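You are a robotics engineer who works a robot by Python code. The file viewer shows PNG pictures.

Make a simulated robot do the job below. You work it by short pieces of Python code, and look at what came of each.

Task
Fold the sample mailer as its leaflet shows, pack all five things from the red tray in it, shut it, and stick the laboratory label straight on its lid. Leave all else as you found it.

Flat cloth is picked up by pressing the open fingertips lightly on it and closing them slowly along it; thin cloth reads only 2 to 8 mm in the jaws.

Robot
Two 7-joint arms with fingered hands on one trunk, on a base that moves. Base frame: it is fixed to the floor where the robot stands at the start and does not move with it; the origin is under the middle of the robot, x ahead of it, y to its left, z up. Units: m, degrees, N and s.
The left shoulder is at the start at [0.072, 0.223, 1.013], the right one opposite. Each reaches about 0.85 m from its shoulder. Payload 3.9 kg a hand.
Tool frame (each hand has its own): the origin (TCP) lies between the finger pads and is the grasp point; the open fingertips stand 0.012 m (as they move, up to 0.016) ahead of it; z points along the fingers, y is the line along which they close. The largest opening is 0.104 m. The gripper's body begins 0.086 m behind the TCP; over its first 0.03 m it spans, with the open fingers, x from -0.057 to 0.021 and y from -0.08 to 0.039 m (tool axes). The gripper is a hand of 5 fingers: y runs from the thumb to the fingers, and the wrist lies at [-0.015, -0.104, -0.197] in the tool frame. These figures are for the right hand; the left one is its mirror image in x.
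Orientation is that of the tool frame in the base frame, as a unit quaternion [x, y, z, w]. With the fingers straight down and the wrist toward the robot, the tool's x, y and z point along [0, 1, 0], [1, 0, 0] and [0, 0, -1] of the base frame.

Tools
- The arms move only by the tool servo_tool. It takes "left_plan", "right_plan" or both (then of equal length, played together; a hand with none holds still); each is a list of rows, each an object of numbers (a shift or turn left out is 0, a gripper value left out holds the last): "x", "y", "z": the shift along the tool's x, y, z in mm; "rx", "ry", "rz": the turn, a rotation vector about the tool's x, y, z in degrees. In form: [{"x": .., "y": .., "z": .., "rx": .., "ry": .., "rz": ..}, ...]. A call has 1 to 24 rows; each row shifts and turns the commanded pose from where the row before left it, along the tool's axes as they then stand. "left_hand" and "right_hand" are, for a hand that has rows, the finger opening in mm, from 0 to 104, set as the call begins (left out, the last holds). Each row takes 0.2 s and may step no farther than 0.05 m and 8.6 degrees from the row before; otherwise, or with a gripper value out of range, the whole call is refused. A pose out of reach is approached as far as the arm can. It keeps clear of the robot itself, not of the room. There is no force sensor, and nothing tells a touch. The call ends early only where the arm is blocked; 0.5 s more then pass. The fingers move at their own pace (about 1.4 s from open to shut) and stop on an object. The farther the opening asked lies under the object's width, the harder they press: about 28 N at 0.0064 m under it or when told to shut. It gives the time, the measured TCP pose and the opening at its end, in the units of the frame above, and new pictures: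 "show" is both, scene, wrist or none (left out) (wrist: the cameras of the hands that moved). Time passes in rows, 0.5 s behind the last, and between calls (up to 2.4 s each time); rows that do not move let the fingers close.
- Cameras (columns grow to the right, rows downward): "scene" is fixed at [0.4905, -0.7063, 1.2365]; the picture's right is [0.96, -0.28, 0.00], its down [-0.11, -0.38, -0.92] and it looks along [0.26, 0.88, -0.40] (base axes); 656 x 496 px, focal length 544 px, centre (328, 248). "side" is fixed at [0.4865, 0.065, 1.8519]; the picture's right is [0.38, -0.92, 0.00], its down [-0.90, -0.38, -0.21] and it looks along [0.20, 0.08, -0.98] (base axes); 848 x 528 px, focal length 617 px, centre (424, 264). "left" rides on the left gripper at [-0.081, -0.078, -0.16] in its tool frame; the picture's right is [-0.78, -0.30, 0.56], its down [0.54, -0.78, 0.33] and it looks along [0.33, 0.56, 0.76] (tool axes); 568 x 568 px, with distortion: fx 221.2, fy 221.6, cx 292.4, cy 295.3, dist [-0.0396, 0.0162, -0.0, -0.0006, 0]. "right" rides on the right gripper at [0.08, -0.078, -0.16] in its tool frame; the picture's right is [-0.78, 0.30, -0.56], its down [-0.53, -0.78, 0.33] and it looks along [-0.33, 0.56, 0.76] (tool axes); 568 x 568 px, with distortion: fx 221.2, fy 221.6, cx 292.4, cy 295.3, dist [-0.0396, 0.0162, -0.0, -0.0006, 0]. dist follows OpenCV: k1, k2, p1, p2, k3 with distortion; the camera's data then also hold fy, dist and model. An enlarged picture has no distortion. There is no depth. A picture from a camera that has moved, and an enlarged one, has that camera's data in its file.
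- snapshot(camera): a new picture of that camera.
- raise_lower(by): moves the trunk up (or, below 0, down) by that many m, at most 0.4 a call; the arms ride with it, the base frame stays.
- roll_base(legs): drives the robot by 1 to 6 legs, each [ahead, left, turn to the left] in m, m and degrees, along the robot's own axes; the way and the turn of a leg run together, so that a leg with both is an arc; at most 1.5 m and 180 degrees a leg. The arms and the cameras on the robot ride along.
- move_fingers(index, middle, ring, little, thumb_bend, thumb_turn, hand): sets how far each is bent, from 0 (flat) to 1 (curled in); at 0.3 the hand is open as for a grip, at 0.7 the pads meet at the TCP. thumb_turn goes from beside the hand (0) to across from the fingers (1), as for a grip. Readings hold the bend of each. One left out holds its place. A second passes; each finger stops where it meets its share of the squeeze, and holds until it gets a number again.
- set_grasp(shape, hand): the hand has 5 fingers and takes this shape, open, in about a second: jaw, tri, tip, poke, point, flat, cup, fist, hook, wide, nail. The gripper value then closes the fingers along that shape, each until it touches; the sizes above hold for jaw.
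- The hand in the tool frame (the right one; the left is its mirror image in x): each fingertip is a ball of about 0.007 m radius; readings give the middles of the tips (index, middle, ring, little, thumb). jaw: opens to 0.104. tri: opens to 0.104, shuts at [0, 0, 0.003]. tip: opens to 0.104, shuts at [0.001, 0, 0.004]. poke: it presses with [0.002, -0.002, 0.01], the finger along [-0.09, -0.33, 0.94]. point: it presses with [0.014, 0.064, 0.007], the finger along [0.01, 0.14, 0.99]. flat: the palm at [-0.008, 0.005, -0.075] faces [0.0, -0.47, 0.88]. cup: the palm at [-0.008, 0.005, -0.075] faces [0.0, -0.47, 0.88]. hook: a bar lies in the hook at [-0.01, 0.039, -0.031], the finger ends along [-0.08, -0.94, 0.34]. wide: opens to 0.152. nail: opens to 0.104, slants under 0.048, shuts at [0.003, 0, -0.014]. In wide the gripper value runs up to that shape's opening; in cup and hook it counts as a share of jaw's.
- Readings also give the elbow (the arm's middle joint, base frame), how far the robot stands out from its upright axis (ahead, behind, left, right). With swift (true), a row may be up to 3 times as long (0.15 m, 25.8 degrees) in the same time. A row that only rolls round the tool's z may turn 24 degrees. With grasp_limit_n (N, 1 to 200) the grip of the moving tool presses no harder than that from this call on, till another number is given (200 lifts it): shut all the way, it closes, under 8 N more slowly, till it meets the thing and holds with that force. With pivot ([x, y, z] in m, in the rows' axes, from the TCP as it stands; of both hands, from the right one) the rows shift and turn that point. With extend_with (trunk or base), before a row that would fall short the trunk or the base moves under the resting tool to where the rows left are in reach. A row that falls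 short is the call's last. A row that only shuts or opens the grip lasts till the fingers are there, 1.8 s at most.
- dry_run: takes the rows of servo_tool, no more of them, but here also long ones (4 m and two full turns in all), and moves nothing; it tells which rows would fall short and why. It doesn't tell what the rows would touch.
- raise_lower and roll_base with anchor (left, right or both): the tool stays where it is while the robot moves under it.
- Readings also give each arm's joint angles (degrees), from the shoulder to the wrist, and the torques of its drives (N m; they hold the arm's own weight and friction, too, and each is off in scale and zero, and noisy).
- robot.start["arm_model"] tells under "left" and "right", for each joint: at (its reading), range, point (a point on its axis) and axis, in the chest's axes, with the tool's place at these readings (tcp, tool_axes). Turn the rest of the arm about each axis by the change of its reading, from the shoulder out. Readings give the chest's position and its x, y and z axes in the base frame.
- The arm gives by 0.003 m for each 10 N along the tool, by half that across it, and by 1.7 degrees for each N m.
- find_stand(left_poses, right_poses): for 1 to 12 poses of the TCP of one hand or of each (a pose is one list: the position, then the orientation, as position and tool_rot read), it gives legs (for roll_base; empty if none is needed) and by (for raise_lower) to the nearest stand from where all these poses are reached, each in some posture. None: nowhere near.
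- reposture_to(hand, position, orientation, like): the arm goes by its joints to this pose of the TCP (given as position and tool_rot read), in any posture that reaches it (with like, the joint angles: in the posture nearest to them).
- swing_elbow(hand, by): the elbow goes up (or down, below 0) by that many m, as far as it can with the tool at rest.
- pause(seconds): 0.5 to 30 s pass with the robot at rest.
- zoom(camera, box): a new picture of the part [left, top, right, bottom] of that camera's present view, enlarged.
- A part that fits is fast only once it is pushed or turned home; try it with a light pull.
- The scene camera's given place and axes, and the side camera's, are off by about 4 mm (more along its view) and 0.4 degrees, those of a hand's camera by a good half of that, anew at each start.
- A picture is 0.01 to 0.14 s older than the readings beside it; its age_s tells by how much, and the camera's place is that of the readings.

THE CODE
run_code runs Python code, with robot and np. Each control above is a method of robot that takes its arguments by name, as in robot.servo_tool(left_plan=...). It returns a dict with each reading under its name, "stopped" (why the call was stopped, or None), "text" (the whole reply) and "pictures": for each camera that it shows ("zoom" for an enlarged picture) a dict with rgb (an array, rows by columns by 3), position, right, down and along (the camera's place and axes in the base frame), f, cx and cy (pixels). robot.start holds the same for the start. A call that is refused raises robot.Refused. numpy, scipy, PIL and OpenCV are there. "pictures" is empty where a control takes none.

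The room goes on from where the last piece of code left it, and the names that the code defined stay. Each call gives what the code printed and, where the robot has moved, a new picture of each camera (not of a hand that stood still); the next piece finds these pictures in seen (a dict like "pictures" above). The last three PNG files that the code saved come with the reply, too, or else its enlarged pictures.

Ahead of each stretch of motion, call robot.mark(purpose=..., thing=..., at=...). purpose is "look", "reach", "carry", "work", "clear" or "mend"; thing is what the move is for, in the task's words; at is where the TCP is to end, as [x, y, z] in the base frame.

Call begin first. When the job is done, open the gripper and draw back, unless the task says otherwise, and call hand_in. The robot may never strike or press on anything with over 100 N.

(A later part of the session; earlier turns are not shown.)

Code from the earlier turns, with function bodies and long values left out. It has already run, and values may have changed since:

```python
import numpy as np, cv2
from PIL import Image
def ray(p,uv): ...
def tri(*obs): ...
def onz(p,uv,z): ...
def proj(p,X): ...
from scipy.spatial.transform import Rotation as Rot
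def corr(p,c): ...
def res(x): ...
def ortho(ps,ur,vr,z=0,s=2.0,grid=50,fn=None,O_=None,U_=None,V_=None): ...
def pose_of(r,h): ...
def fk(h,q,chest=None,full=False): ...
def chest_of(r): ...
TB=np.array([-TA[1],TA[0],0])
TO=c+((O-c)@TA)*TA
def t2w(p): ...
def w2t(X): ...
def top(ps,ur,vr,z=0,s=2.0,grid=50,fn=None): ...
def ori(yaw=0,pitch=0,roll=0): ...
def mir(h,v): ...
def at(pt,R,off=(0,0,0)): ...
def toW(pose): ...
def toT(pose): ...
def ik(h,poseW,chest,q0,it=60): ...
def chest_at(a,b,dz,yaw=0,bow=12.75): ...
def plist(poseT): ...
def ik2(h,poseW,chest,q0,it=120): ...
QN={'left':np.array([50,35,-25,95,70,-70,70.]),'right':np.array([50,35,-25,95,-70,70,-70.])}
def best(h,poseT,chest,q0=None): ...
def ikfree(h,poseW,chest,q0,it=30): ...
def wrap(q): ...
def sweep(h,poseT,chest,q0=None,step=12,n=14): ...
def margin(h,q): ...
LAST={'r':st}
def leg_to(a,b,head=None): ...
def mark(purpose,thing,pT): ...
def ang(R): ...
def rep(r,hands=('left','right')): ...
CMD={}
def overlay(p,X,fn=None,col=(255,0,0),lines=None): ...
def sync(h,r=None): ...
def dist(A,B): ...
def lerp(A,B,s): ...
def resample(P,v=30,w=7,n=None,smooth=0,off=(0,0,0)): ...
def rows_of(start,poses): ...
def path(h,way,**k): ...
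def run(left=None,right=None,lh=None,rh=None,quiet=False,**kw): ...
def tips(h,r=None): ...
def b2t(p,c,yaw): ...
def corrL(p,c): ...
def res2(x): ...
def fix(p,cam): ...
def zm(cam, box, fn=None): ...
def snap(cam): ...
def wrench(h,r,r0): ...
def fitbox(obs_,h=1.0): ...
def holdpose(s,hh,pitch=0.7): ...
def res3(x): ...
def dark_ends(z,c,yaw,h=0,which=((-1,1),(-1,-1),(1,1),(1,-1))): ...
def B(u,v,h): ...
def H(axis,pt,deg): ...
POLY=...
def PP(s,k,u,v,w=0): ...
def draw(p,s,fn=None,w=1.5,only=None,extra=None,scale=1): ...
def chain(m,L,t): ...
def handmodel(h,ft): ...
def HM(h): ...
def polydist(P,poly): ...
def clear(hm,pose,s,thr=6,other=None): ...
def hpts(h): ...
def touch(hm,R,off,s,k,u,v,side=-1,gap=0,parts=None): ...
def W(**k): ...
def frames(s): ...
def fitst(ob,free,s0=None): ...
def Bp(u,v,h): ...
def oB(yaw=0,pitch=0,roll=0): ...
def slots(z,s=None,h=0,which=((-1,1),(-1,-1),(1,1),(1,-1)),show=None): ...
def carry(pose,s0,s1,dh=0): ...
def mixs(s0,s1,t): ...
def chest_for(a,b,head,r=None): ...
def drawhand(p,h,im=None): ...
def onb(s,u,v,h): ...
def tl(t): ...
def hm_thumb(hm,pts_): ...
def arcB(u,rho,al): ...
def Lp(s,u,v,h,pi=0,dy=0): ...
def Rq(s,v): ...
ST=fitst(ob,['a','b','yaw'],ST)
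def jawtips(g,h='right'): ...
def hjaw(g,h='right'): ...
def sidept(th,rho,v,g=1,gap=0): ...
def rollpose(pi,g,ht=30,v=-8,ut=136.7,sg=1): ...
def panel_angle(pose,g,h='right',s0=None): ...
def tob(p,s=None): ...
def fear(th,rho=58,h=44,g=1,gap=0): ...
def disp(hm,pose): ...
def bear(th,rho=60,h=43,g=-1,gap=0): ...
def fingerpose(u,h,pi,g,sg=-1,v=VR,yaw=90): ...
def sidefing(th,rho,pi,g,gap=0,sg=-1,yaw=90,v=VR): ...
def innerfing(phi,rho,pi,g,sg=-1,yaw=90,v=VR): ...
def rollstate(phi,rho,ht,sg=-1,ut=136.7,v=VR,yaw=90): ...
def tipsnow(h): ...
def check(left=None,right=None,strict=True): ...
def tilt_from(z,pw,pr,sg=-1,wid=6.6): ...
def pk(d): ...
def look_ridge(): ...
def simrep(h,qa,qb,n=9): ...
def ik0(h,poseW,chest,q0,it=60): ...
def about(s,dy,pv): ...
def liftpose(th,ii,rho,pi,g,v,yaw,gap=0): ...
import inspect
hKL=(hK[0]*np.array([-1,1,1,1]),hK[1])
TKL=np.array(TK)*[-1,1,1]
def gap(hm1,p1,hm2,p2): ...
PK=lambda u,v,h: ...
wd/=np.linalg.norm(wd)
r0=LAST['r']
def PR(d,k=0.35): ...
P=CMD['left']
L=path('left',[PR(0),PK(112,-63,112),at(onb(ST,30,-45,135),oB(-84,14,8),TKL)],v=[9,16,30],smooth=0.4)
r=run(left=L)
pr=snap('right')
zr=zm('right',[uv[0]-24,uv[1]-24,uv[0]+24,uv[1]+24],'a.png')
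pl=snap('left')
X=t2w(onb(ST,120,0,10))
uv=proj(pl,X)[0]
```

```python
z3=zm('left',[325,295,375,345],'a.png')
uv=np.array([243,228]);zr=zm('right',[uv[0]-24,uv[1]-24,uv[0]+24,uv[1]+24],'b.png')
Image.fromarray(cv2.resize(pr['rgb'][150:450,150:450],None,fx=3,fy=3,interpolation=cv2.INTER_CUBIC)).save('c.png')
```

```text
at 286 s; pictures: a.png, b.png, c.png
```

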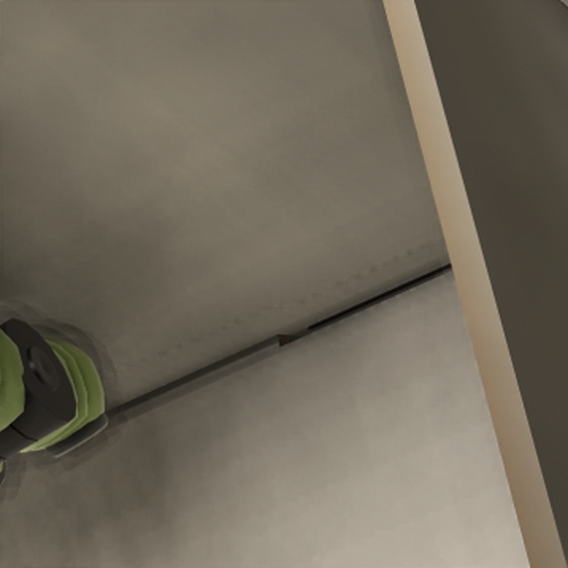

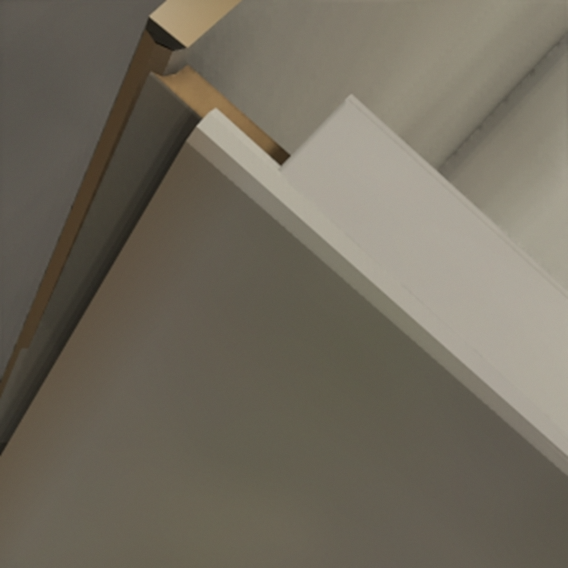

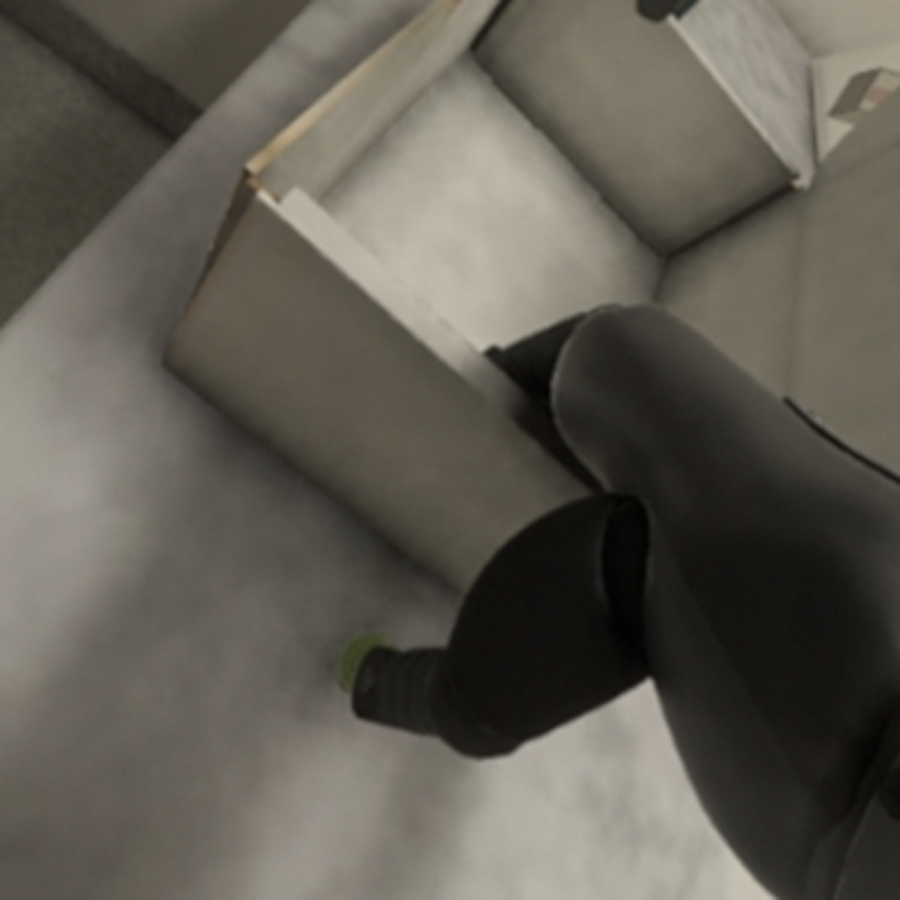

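```python
ps=snap('side')
zq=zm('right',[385,185,445,245],'a.png')
ob=[(zr,(168,32),'F',(125.3,-162,0)),(zr,(351,95),'GR',(216,-78.5,-1.5)),(pr,(150+665/3,150+258/3),'base',(-120,79.5,1.5)),(pr,(150+470/3,150+55/3),'base',(-120,-79.5,1.5)),(z3,(283,342),'base',(120,-26.5,1.5))]
ST['dh']=0
S3=fitst(ob,['a','b','yaw','F']);ST.update(S3)
print(tilt_from(zr,(281,168),(351,95),sg=1))
print(np.round([tob(p) for p in tips('right')],1))
draw(ps,ST,'b.png')
```

```text
{'a': -41.1, 'b': 135.5, 'yaw': -7.0, 'F': 85.4} res mm [0.5 0.6 4.7 1.6 0.5]
(array([45.99181434, 43.92842494]), np.float64(5.346902912338523), np.float64(8.117485441055031))
[[113.6  -3.3  19.6]
 [110.6  13.4  19. ]
 [109.2  28.1  24.3]
 [104.9  44.5  35.3]
 [173.4  10.3  21.4]]
at 286 s; pictures: a.png, b.png
```

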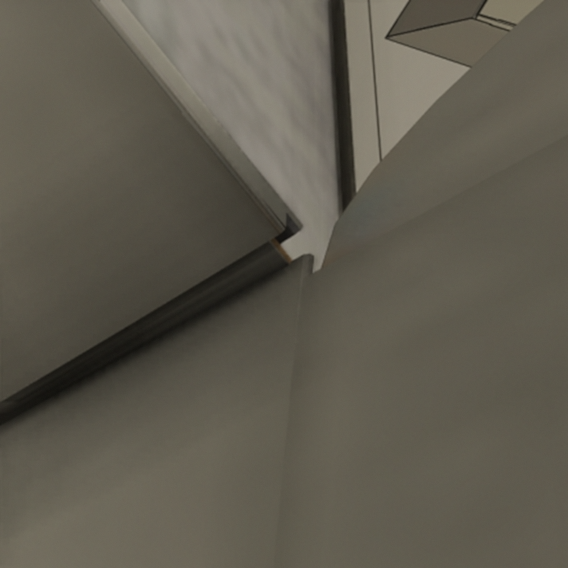

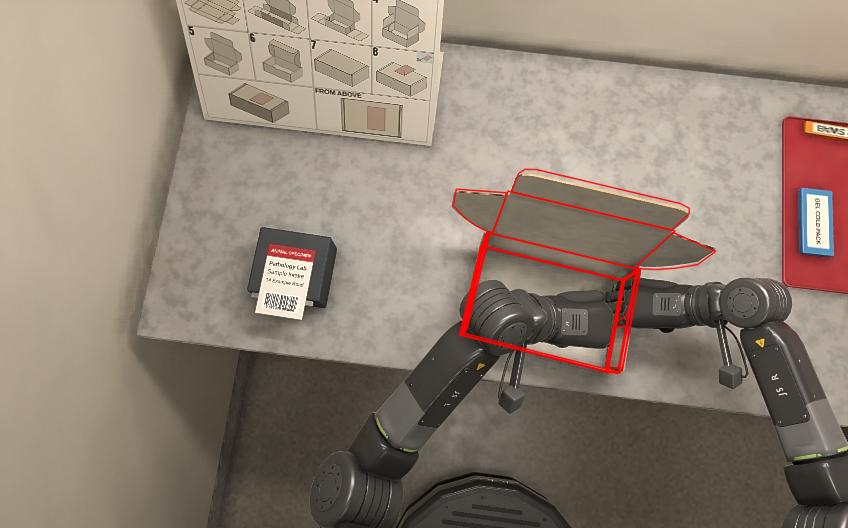

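```python
print(POLY['IR'])
X=t2w(onb(ST,-120,-43,0));uv=proj(pr,X)[0]
z4=zm('right',[uv[0]-16,uv[1]-16,uv[0]+16,uv[1]+16],'a.png')
X=t2w(onb(ST,120,-33,0));uv=proj(pl,X)[0]
z5=zm('left',[uv[0]-14,uv[1]-14,uv[0]+14,uv[1]+14],'b.png')
X=t2w(onb(ST,124,-78,78));uv=proj(pl,X)[0]
z6=zm('left',[uv[0]-14,uv[1]-14,uv[0]+14,uv[1]+14],'c.png')
print(tob(w2t(pl['position'])),tob(w2t(pr['position'])))
```

```text
[(216, -78.5), (294.3, -75.4), (294.3, 75.4), (216, 78.5)]
[ -46.46698442 -163.80894359  257.50492896] [228.49015445 -62.62176115 183.59020402]
at 286 s; pictures: a.png, b.png, c.png
```

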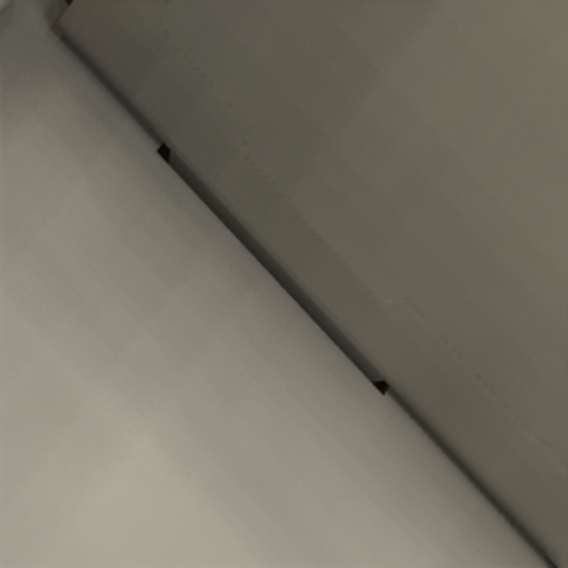

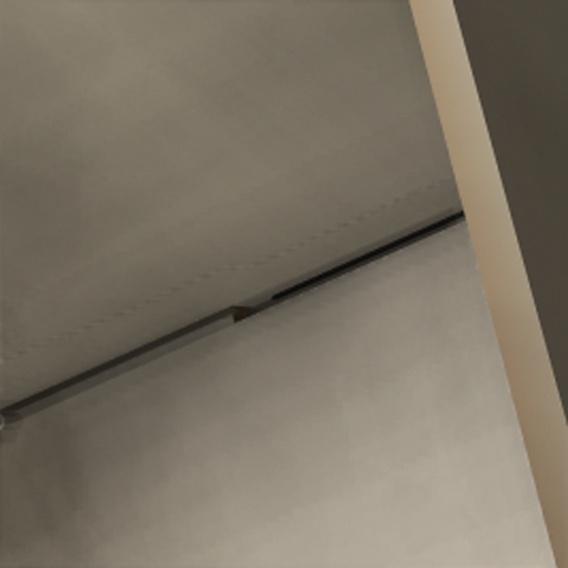

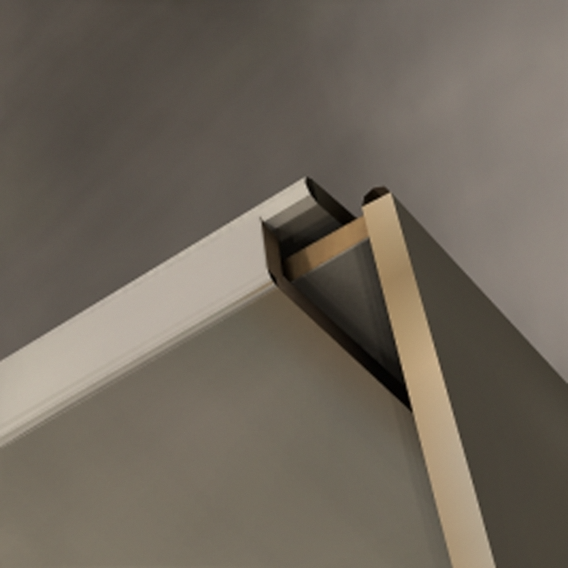

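```python
zt=zm('side',[748,100,848,300],'a.png')
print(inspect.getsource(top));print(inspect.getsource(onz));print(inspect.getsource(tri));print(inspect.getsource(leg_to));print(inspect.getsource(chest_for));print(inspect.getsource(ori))
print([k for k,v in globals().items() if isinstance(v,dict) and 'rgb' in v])
Image.fromarray(robot.start['pictures']['scene']['rgb']).save('b.png')
print(robot.start['pictures'].keys())
```

```text
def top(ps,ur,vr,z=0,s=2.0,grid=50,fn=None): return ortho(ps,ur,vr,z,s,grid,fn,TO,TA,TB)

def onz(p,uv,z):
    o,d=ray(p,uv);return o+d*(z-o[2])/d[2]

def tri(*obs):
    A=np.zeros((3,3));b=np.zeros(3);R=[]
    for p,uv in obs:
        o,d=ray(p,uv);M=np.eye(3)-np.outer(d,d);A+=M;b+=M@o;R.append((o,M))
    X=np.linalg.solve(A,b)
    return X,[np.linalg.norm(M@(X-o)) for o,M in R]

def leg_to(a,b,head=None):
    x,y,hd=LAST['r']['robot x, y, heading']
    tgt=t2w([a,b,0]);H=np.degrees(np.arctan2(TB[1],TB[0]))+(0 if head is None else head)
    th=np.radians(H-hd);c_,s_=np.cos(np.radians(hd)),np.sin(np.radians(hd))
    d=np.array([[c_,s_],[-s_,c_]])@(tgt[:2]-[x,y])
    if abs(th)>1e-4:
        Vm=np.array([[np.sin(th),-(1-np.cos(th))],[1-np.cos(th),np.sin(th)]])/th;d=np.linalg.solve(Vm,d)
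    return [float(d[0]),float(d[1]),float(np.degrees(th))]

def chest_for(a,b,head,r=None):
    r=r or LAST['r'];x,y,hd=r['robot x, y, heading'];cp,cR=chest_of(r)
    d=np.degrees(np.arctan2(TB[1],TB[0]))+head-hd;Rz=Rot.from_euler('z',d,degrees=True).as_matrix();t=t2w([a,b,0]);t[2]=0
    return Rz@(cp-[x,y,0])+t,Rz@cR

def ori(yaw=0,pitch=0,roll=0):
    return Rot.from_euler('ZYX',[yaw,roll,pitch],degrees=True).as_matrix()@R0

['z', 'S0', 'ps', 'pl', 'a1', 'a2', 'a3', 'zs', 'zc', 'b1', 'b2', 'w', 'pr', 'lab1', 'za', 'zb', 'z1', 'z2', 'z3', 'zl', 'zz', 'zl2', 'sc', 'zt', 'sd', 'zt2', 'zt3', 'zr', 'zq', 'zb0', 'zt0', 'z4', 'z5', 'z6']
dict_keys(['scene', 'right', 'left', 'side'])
at 286 s; pictures: a.png, b.png
```

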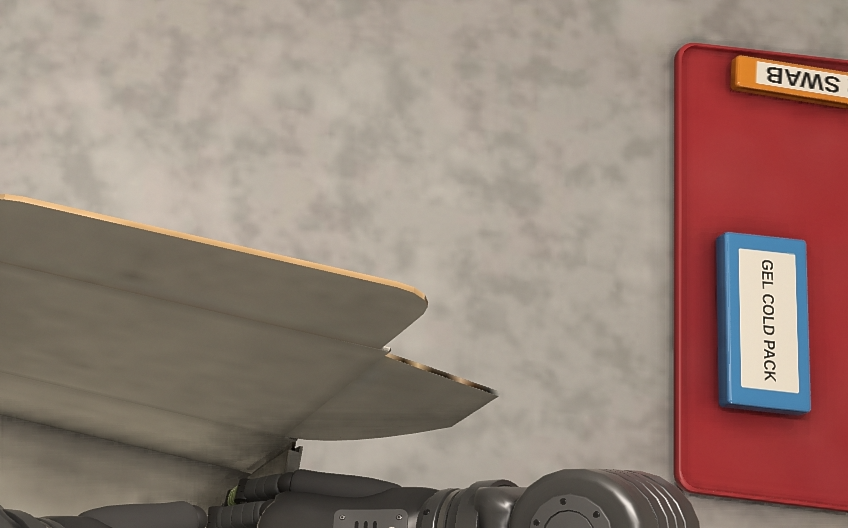

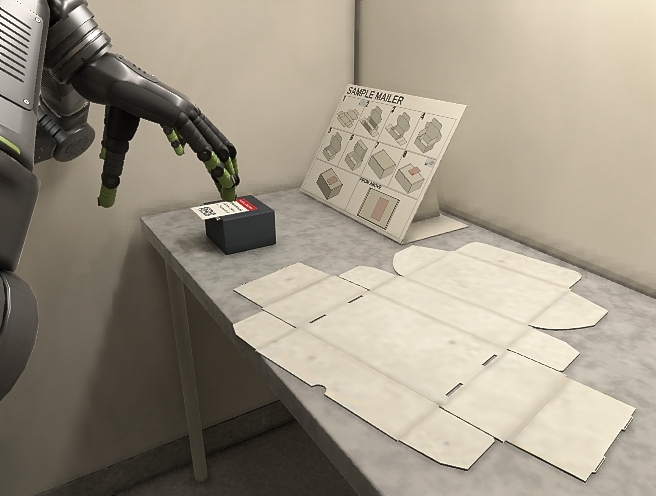

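```python
ims=[]
for k in ['zt2','zt3','zt0','zb0']:
    p=globals()[k];print(k,np.round(w2t(p['position'])),p['rgb'].shape)
    ims.append(cv2.resize(p['rgb'],(568,568)))
Image.fromarray(np.vstack([np.hstack(ims[:2]),np.hstack(ims[2:])])).save('a.png')
z7=zm('left',[245,195,295,265],'b.png')
```

```text
zt2 [-227.  -43. 1051.] (528, 848, 3)
zt3 [-227.  -43. 1051.] (528, 848, 3)
zt0 [ 517. -250.  435.] (496, 656, 3)
zb0 [-256.   28.  162.] (568, 568, 3)
at 286 s; pictures: a.png, b.png
```

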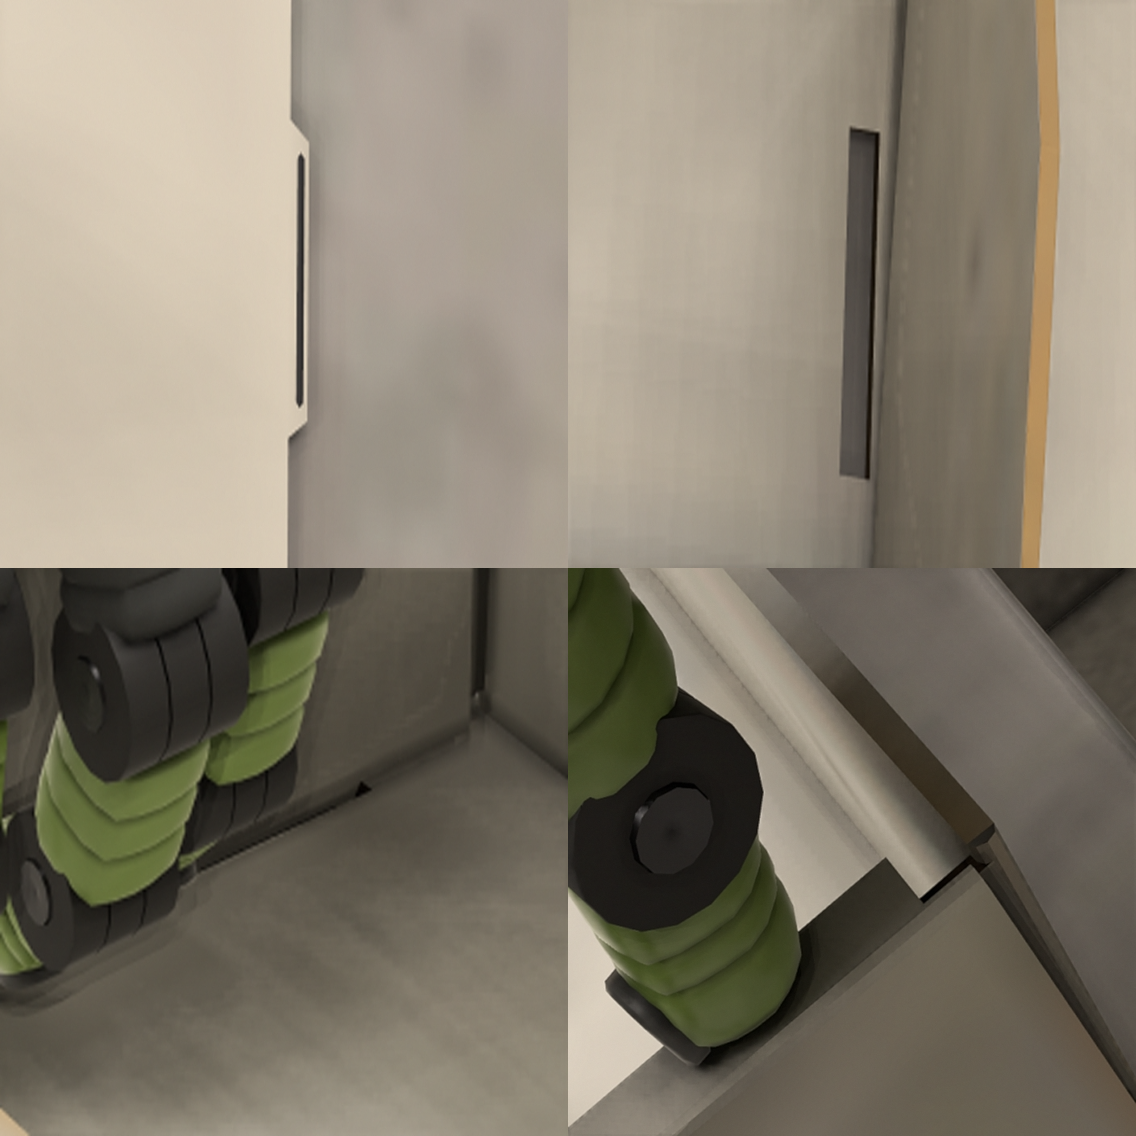

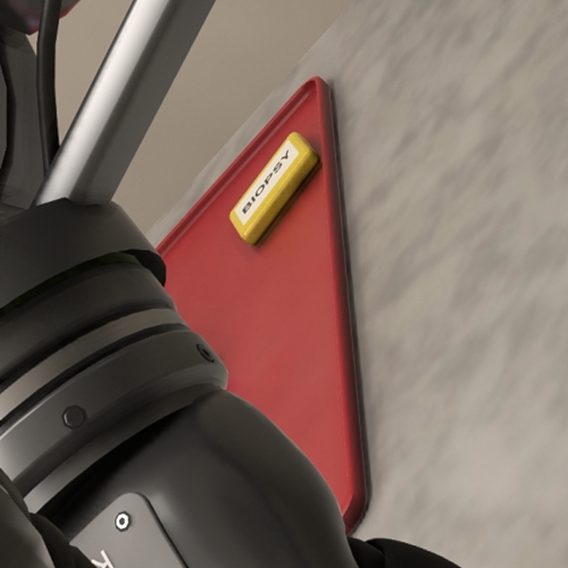

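```python
def onh(p,uv,h): return np.round(w2t(onz(p,uv,TO[2]+h/1000)),1)
print('tray',onh(z7,(318,76),8),onh(z7,(360,525),8),onh(zt,(676,44),8),onh(zt,(676,495),8))
print('yellow',[onh(z7,u,18) for u in[(295,130),(316,148),(250,232),(230,215)]])
print('gel',[onh(zt,u,20) for u in[(725,233),(806,239),(811,413),(728,405)]])
print('swab',[onh(zt,u,20) for u in[(738,55),(848,70),(848,102),(735,86)]])
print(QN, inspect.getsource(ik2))
r=LAST['r'];print(r['stands out'],r['robot x, y, heading'])
```

```text
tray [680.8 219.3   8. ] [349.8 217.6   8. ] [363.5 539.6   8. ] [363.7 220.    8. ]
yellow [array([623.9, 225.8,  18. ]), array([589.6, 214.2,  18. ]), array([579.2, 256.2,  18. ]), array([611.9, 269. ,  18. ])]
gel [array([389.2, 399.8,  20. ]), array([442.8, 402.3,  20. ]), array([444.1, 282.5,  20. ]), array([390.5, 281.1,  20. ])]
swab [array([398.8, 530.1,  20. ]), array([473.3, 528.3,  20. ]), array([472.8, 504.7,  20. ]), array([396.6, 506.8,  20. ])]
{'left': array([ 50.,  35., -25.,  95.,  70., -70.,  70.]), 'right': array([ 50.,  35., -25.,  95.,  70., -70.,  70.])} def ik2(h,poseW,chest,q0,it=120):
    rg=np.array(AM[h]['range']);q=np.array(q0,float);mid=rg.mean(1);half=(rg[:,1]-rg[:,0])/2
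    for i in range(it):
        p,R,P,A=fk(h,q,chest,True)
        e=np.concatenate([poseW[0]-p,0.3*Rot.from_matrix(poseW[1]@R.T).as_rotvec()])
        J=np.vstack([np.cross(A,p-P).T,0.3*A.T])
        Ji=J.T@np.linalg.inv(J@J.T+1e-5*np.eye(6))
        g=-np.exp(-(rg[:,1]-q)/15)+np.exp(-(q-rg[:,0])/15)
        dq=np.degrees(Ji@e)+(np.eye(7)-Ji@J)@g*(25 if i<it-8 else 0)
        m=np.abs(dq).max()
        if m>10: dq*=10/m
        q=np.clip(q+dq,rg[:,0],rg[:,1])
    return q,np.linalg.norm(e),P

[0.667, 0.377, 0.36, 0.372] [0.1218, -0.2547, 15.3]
at 286 s; pictures: none, as the robot has not moved
```

```python
G=[((417,341,10),(90,0,0)),((462,517,10),(0,8,0)),((590,480,10),(0,5,0)),((590,480,10),(-30,5,0)),((590,480,10),(30,5,0)),((590,350,10),(0,0,0)),((600,242,10),(12,0,0)),((-100,150,10),(83,0,0)),((-41,190,10),(-7,8,0)),((30,130,10),(-7,0,0)),((-100,130,10),(-7,0,0))]
for a,b,hd in[(280,-340,35),(260,-330,30),(230,-300,20),(300,-350,45),(250,-350,40)]:
    c=chest_for(a,b,hd);out=[]
    for p,o in G:
        m,q,e=best('right',(np.array(p,float),ori(*o)),c);out.append((m,int(q[3])))
    print(a,b,hd,out)
pc=t2w([518,-245,433])
for k,p in [('pl',pl),('pr',pr),('startR',fix(robot.start['pictures']['right'],'right')),('startL',fix(robot.start['pictures']['left'],'left')),('side',ps)]:
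    d=pc-p['position'];print(k,np.round(d@p['along']/np.linalg.norm(d),2),proj(p,pc))
print(robot.find_stand(right_poses=[plist((np.array(p,float),ori(*o))) for p,o in G])['text'][:600])
```

```text
280 -340 35 [(40, 57), (40, 43), (44, 47), (47, 50), (-99, 8), (53, 86), (38, 106), (30, 54), (23, 56), (24, 85), (9, 40)]
260 -330 30 [(38, 55), (37, 39), (41, 43), (44, 46), (-99, 6), (59, 84), (40, 104), (27, 55), (20, 58), (24, 86), (7, 43)]
230 -300 20 [(37, 53), (34, 37), (37, 40), (41, 44), (-99, 3), (61, 82), (41, 102), (20, 57), (12, 60), (23, 88), (0, 47)]
300 -350 45 [(43, 63), (49, 51), (51, 54), (54, 56), (25, 28), (46, 90), (35, 108), (41, 61), (22, 62), (23, 89), (21, 48)]
250 -350 40 [(39, 56), (40, 43), (39, 42), (45, 47), (-99, 12), (48, 83), (40, 101), (43, 68), (22, 71), (23, 95), (25, 60)]
pl 0.33 [[ 246.67344043 -796.1734023 ]]
pr -0.93 [[379.6355724  282.12350785]]
startR 0.4 [[857.65425753 582.62592027]]
startL -0.3 [[-860.92907951 1402.00828189]]
side 0.55 [[1235.02843856  740.49172085]]
legs: [[0.3, -0.15, 0.0], [0.0, 0.0, 15.0]]
by: -0.2
at 286 s; pictures: scene, side
```

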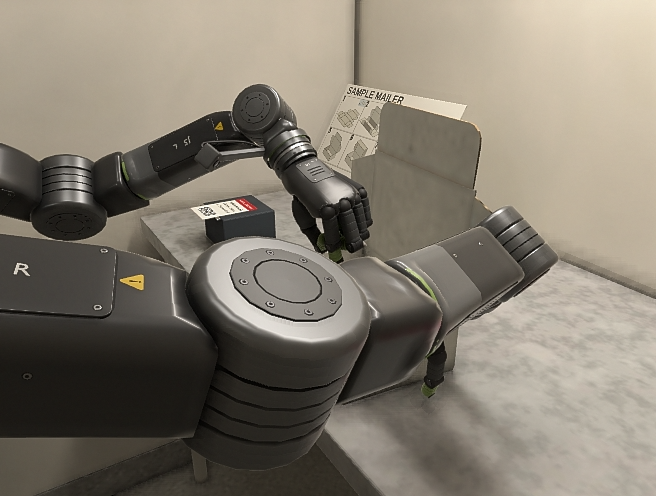

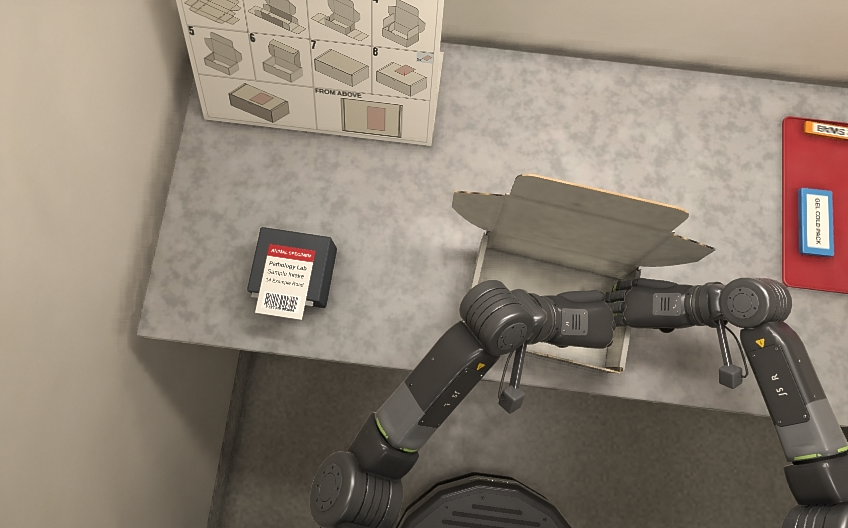

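```python
hRn=hjaw(46,'right')
Lrest=(np.array([-225,-50,150.]),ori(-62,18))
print(best('left',Lrest,chest_of(LAST['r']),np.array(LAST['r']['left_joint angles'])))
p0=CMD['right'][0]
Rout=(np.array([230,40,170.]),ori(78,12))
R_=path('right',[(p0+[-10,0,12],ori(86,0)),(p0+[-10,-2,88],ori(85,0)),(np.array([140,90,150.]),ori(83,5)),Rout],v=[10,26,34,38],smooth=0.5)
L_=path('left',[Lrest],n=len(R_))
for A,B in zip(R_,L_): print(np.round(tob(A[0])),clear(hRn,A,ST,6,(hKL,B)),clear(hKL,B,ST,10))
check(L_,R_)
```

```text
(24, array([ 34.,  66., -29., 115., -81.,  53., 148.]), array([-533., -363.,  247.]))
[136.   2.  33.] [] []
[132.   1.  46.] [] []
[132.   1.  70.] [] []
[132.   0.  94.] [] []
[138.  -3. 116.] [] []
[160. -12. 133.] [] []
[186. -23. 148.] [] []
[217. -36. 157.] [] []
[249. -49. 163.] [] []
[281. -62. 170.] [] []
at 286 s; pictures: scene, side
```

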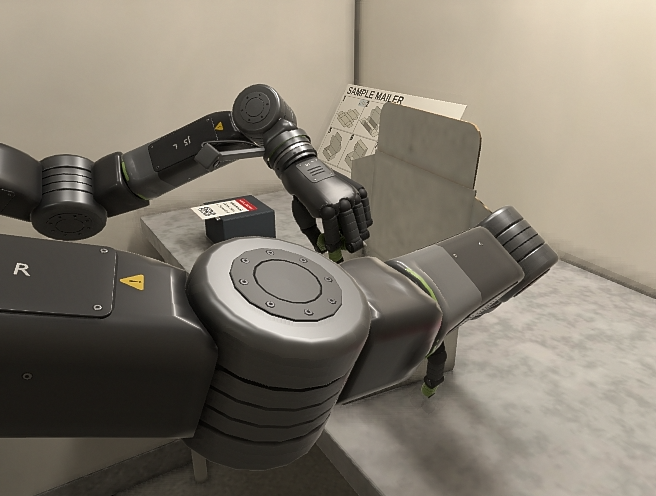

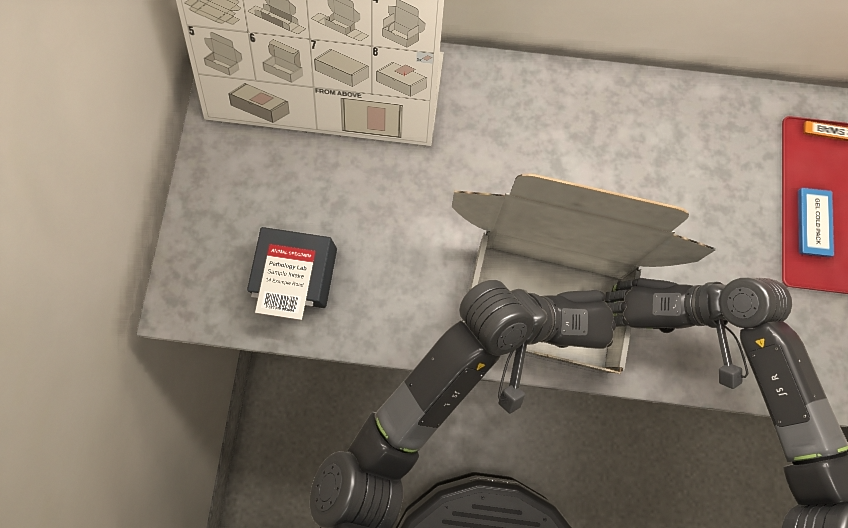

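```python
mark('clear','sample mailer',Rout[0])
r=run(L_,R_,rh=60,grasp_limit_n=200)
ps=snap('side');pr=snap('right');pl=snap('left')
zs=zm('side',[440,160,740,390]);draw(zs,ST,'a.png',only=['base','F','GL','GR','B'])
```

```text
t 288.9 stopped: None
left [-224.8  -51.3  149.5] [-62.1  18.   -0.2]  meas-cmd [ 0.2 -1.3 -0.5] rot [-0.2 -0.1 -0.1] fk-meas [-0.2 -0.8  0.7] open 0.0001 
   q [24.1, 51.2, -10.0, 115.3, -90.4, 69.8, 149.3] tq [10.49, 7.02, 6.04, 2.83, 0.43, -0.88, 0.05] elbow [-491. -360.  173.]
right [229.7  40.5 170.1] [77.9 11.7 -0.1]  meas-cmd [-0.3  0.5  0.1] rot [ 0.  -0.3 -0.1] fk-meas [ 0.4 -0.6  1.1] open 0.0587 
   q [73.9, 54.8, -64.0, 80.0, -61.3, 71.3, 119.7] tq [16.29, 3.23, 5.37, 1.37, 0.83, -0.57, -0.04] elbow [ 462. -261.  301.]
at 289 s; pictures: scene, right, left, side, a.png
```

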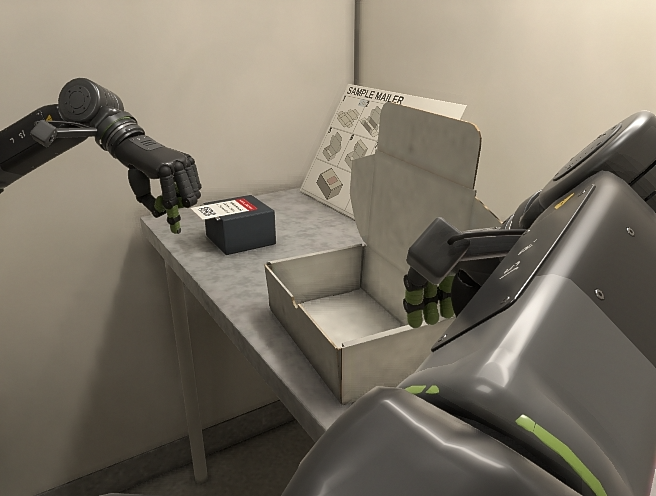

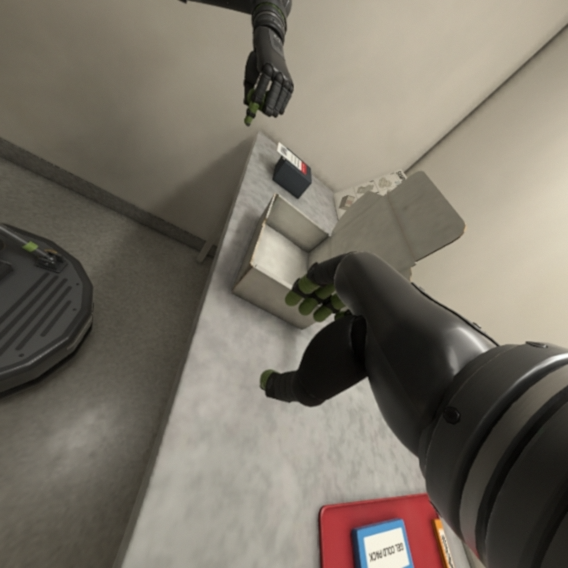

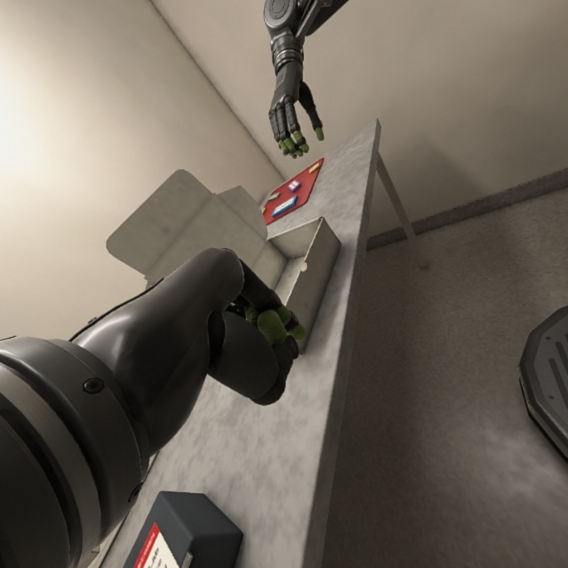

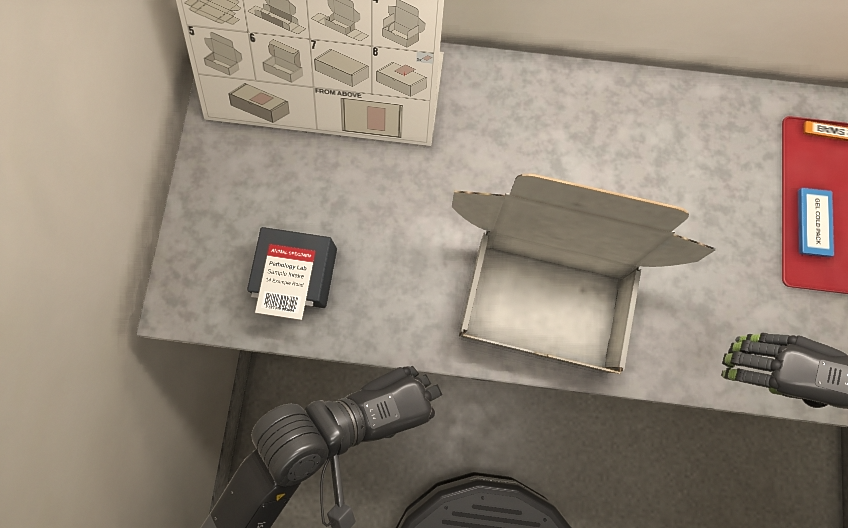

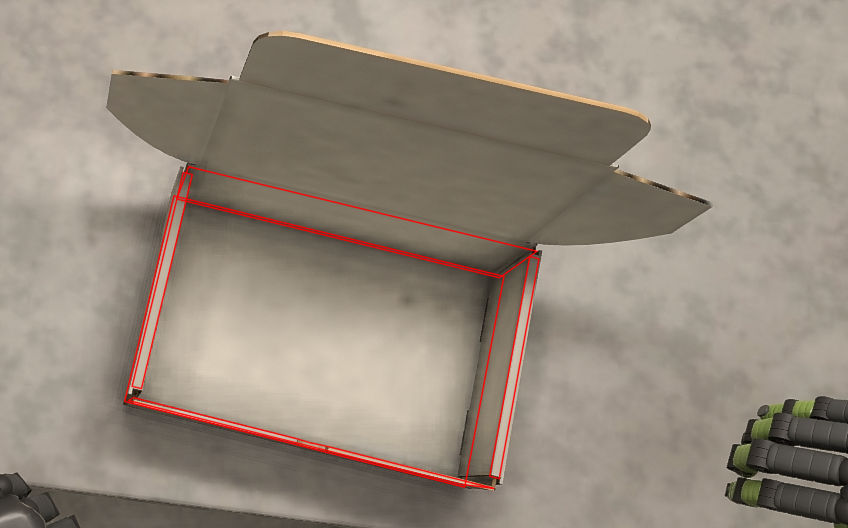

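```python
BP=(290,-340,42)
def rel_now(pT,R,bp):
    "pose that the hand must have now so that it rides to (pT,R) at stand bp"
    x,y,hd=LAST['r']['robot x, y, heading'];b0=w2t([x,y,TO[2]]);h0=hd-np.degrees(np.arctan2(TB[1],TB[0]))
    Rz=Rot.from_euler('z',h0-bp[2],degrees=True).as_matrix()
    return Rz@(np.array(pT,float)-[bp[0],bp[1],0])+[b0[0],b0[1],0],Rz@R
Hend=(np.array([440,315,170.]),ori(55,10))
Hnow=rel_now(*Hend,BP);print(np.round(Hnow[0]))
m,q,e=best('right',Hnow,chest_of(LAST['r']));print(m,q,e)
w=toW(Hnow);pl_=plist(Hnow);print(pl_)
mark('reach','things in the red tray',Hnow[0])
try:
    r=robot.reposture_to(hand='right',position=pl_[:3],orientation=pl_[3:],like=[float(x) for x in q]);LAST['r']=r;CMD['right']=Hnow;rep(r,['right']);print(r['text'][:300])
except robot.Refused as e: print('refused',e)
```

```text
[535. -95. 170.]
42 [-17.  62.  46.  99.  84. -73. -24.] [ 503. -491.  222.]
[0.6395604095623492, -0.6829096523425879, 0.9735, 0.5108409243795516, 0.8552458281015753, 0.07482431448672895, 0.04469278974831458]
t 293.8 stopped: None
right [534.5 -94.9 169.7] [12.6 10.   0.4]  meas-cmd [-0.5  0.5 -0.3] rot [-0.1  0.3 -0.3] fk-meas [ 1.2 -2.2  2.2] open 0.0587 
   q [-16.1, 61.8, 45.7, 99.3, 84.0, -73.0, -23.4] tq [6.73, 14.77, 4.31, 2.19, 0.42, 0.93, -0.06] elbow [ 504. -490.  221.]
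clock: 293.8
left_position: [0.4785, 0.0607, 0.9535]
left_tool_rot: [0.918, 0.365, 0.057, 0.145]
left_opening: 0.0001
left_shape: poke
left_bend: [0.71, 0.93, 0.95, 0.96, 1.0, 1.0]
left_fingertips: [[-0.0029, 0.0011, 0.0028], [0.0096, -0.0047, -0.0467], [0.0253, -0.0067, -0.0556], [0.0382, -0.0091,
at 294 s; pictures: scene, right, side
```

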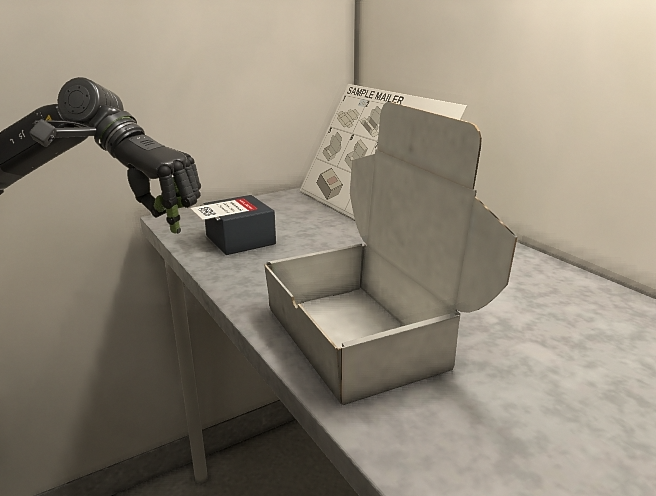

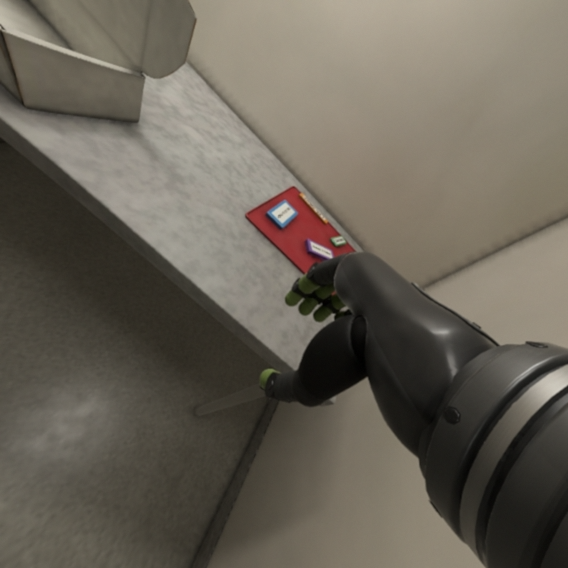

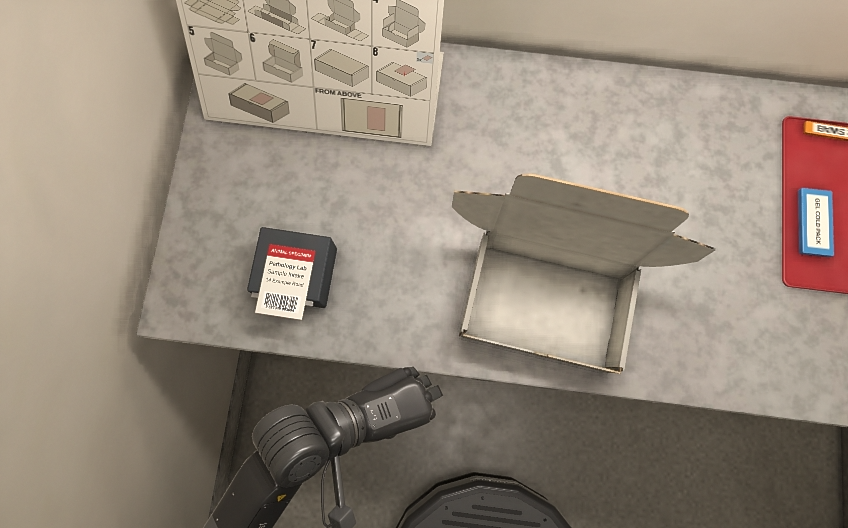

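```python
T1=zm('right',[240,180,360,300],'a.png')
T1L=zm('left',[255,150,335,230],'b.png')
top([T1],(340,700),(200,560),z=0.018,s=2.5,fn='c.png')
```

```text
at 294 s; pictures: a.png, b.png, c.png
```

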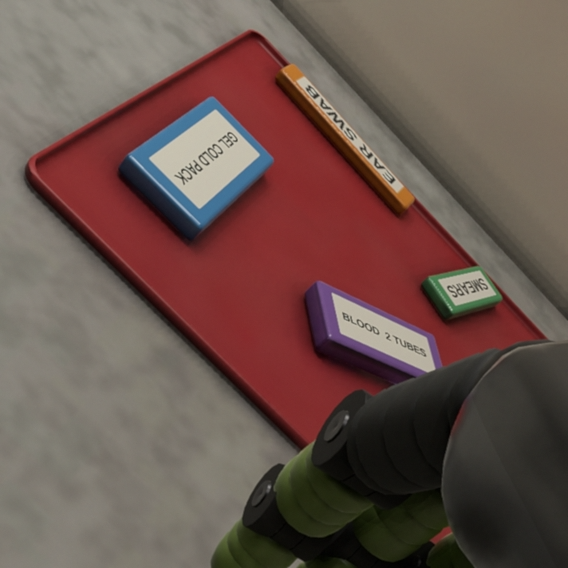

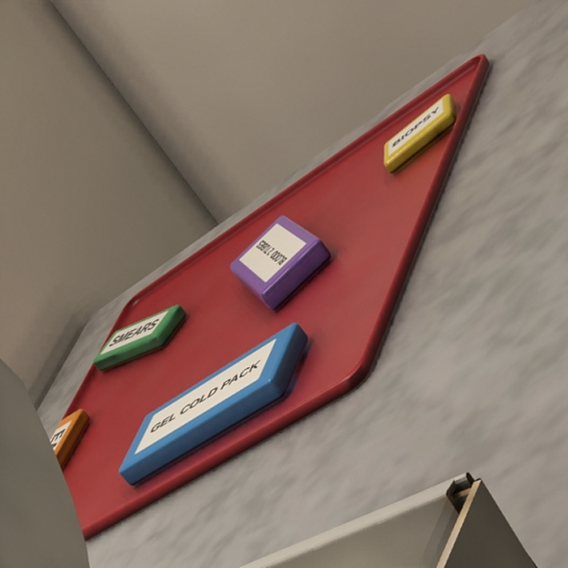

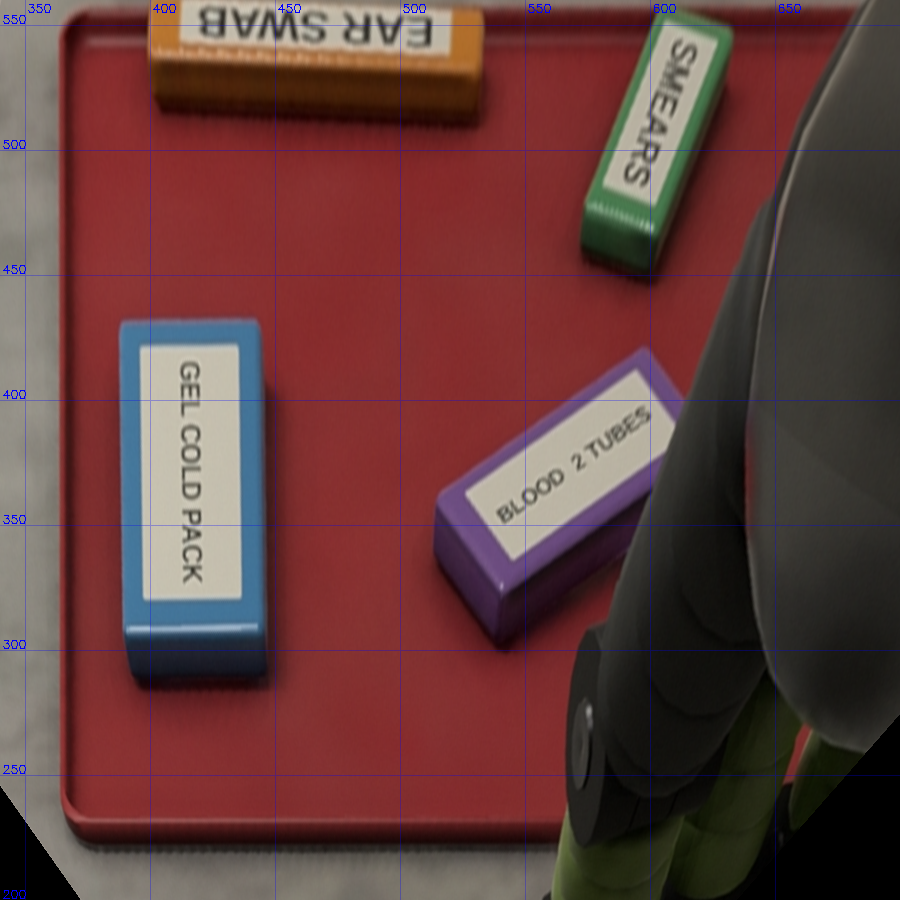

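```python
def tr(*o):
    X,e=tri(*o);return np.round(w2t(X),1),np.round(np.array(e)*1000,1)
print('gel',[tr((T1,a),(T1L,b),(zt,c)) for a,b,c in[((150,157),(229,382-0),(742,387)),((216,110),(135,452),(739,249)),((258,157),(154,412),(794,253)),((199,210),(276,339),(799,392))]][1:])
print('gel2',tr((T1,(150,157)),(T1L,(262,376)),(zt,(742,387))))
print('blood',[tr((T1,a),(T1L,b)) for a,b in[((332,293),(239,259)),((340,334),(268,282)),((426,337),(277,222))]])
print('smears',[tr((T1,a),(T1L,b)) for a,b in[((438,279),(157,327)),((481,271),(100,354)),((495,294),(114,332)),((452,306),(170,309))]])
print('tray',tr((T1,(28,168)),(T1L,(362,375)),(zt,(678,492))))
top([T1],(340,700),(200,560),z=16,s=2.5,fn='a.png');top([T1L],(340,700),(200,560),z=16,s=2.5,fn='b.png')
```

```text
gel [(array([401.1, 390.2,  15.8]), array([0.7, 1.2, 1.2])), (array([438.1, 391.1,  15.2]), array([1.9, 2.1, 2.2])), (array([439.4, 296.3,  14.6]), array([1. , 0.8, 1.2]))]
gel2 (array([402.1, 294.1,  16. ]), array([0.9, 2.2, 1.7]))
blood [(array([522.8, 331.6,  27.7]), array([9.4, 9.4])), (array([544.9, 340.8,   3.7]), array([6.1, 6.1])), (array([581.2, 339.7,  29.5]), array([6.1, 6.1]))]
smears [(array([575.2, 449.1,  15.5]), array([1.4, 1.4])), (array([601.5, 518.7,  13.3]), array([0.6, 0.6])), (array([619.6, 510.8,  13.7]), array([0.6, 0.6])), (array([594.7, 445.5,  13. ]), array([0.3, 0.3]))]
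tray (array([368.8, 224. ,   3.3]), array([1.9, 0.9, 1.1]))
at 294 s; pictures: a.png, b.png
```

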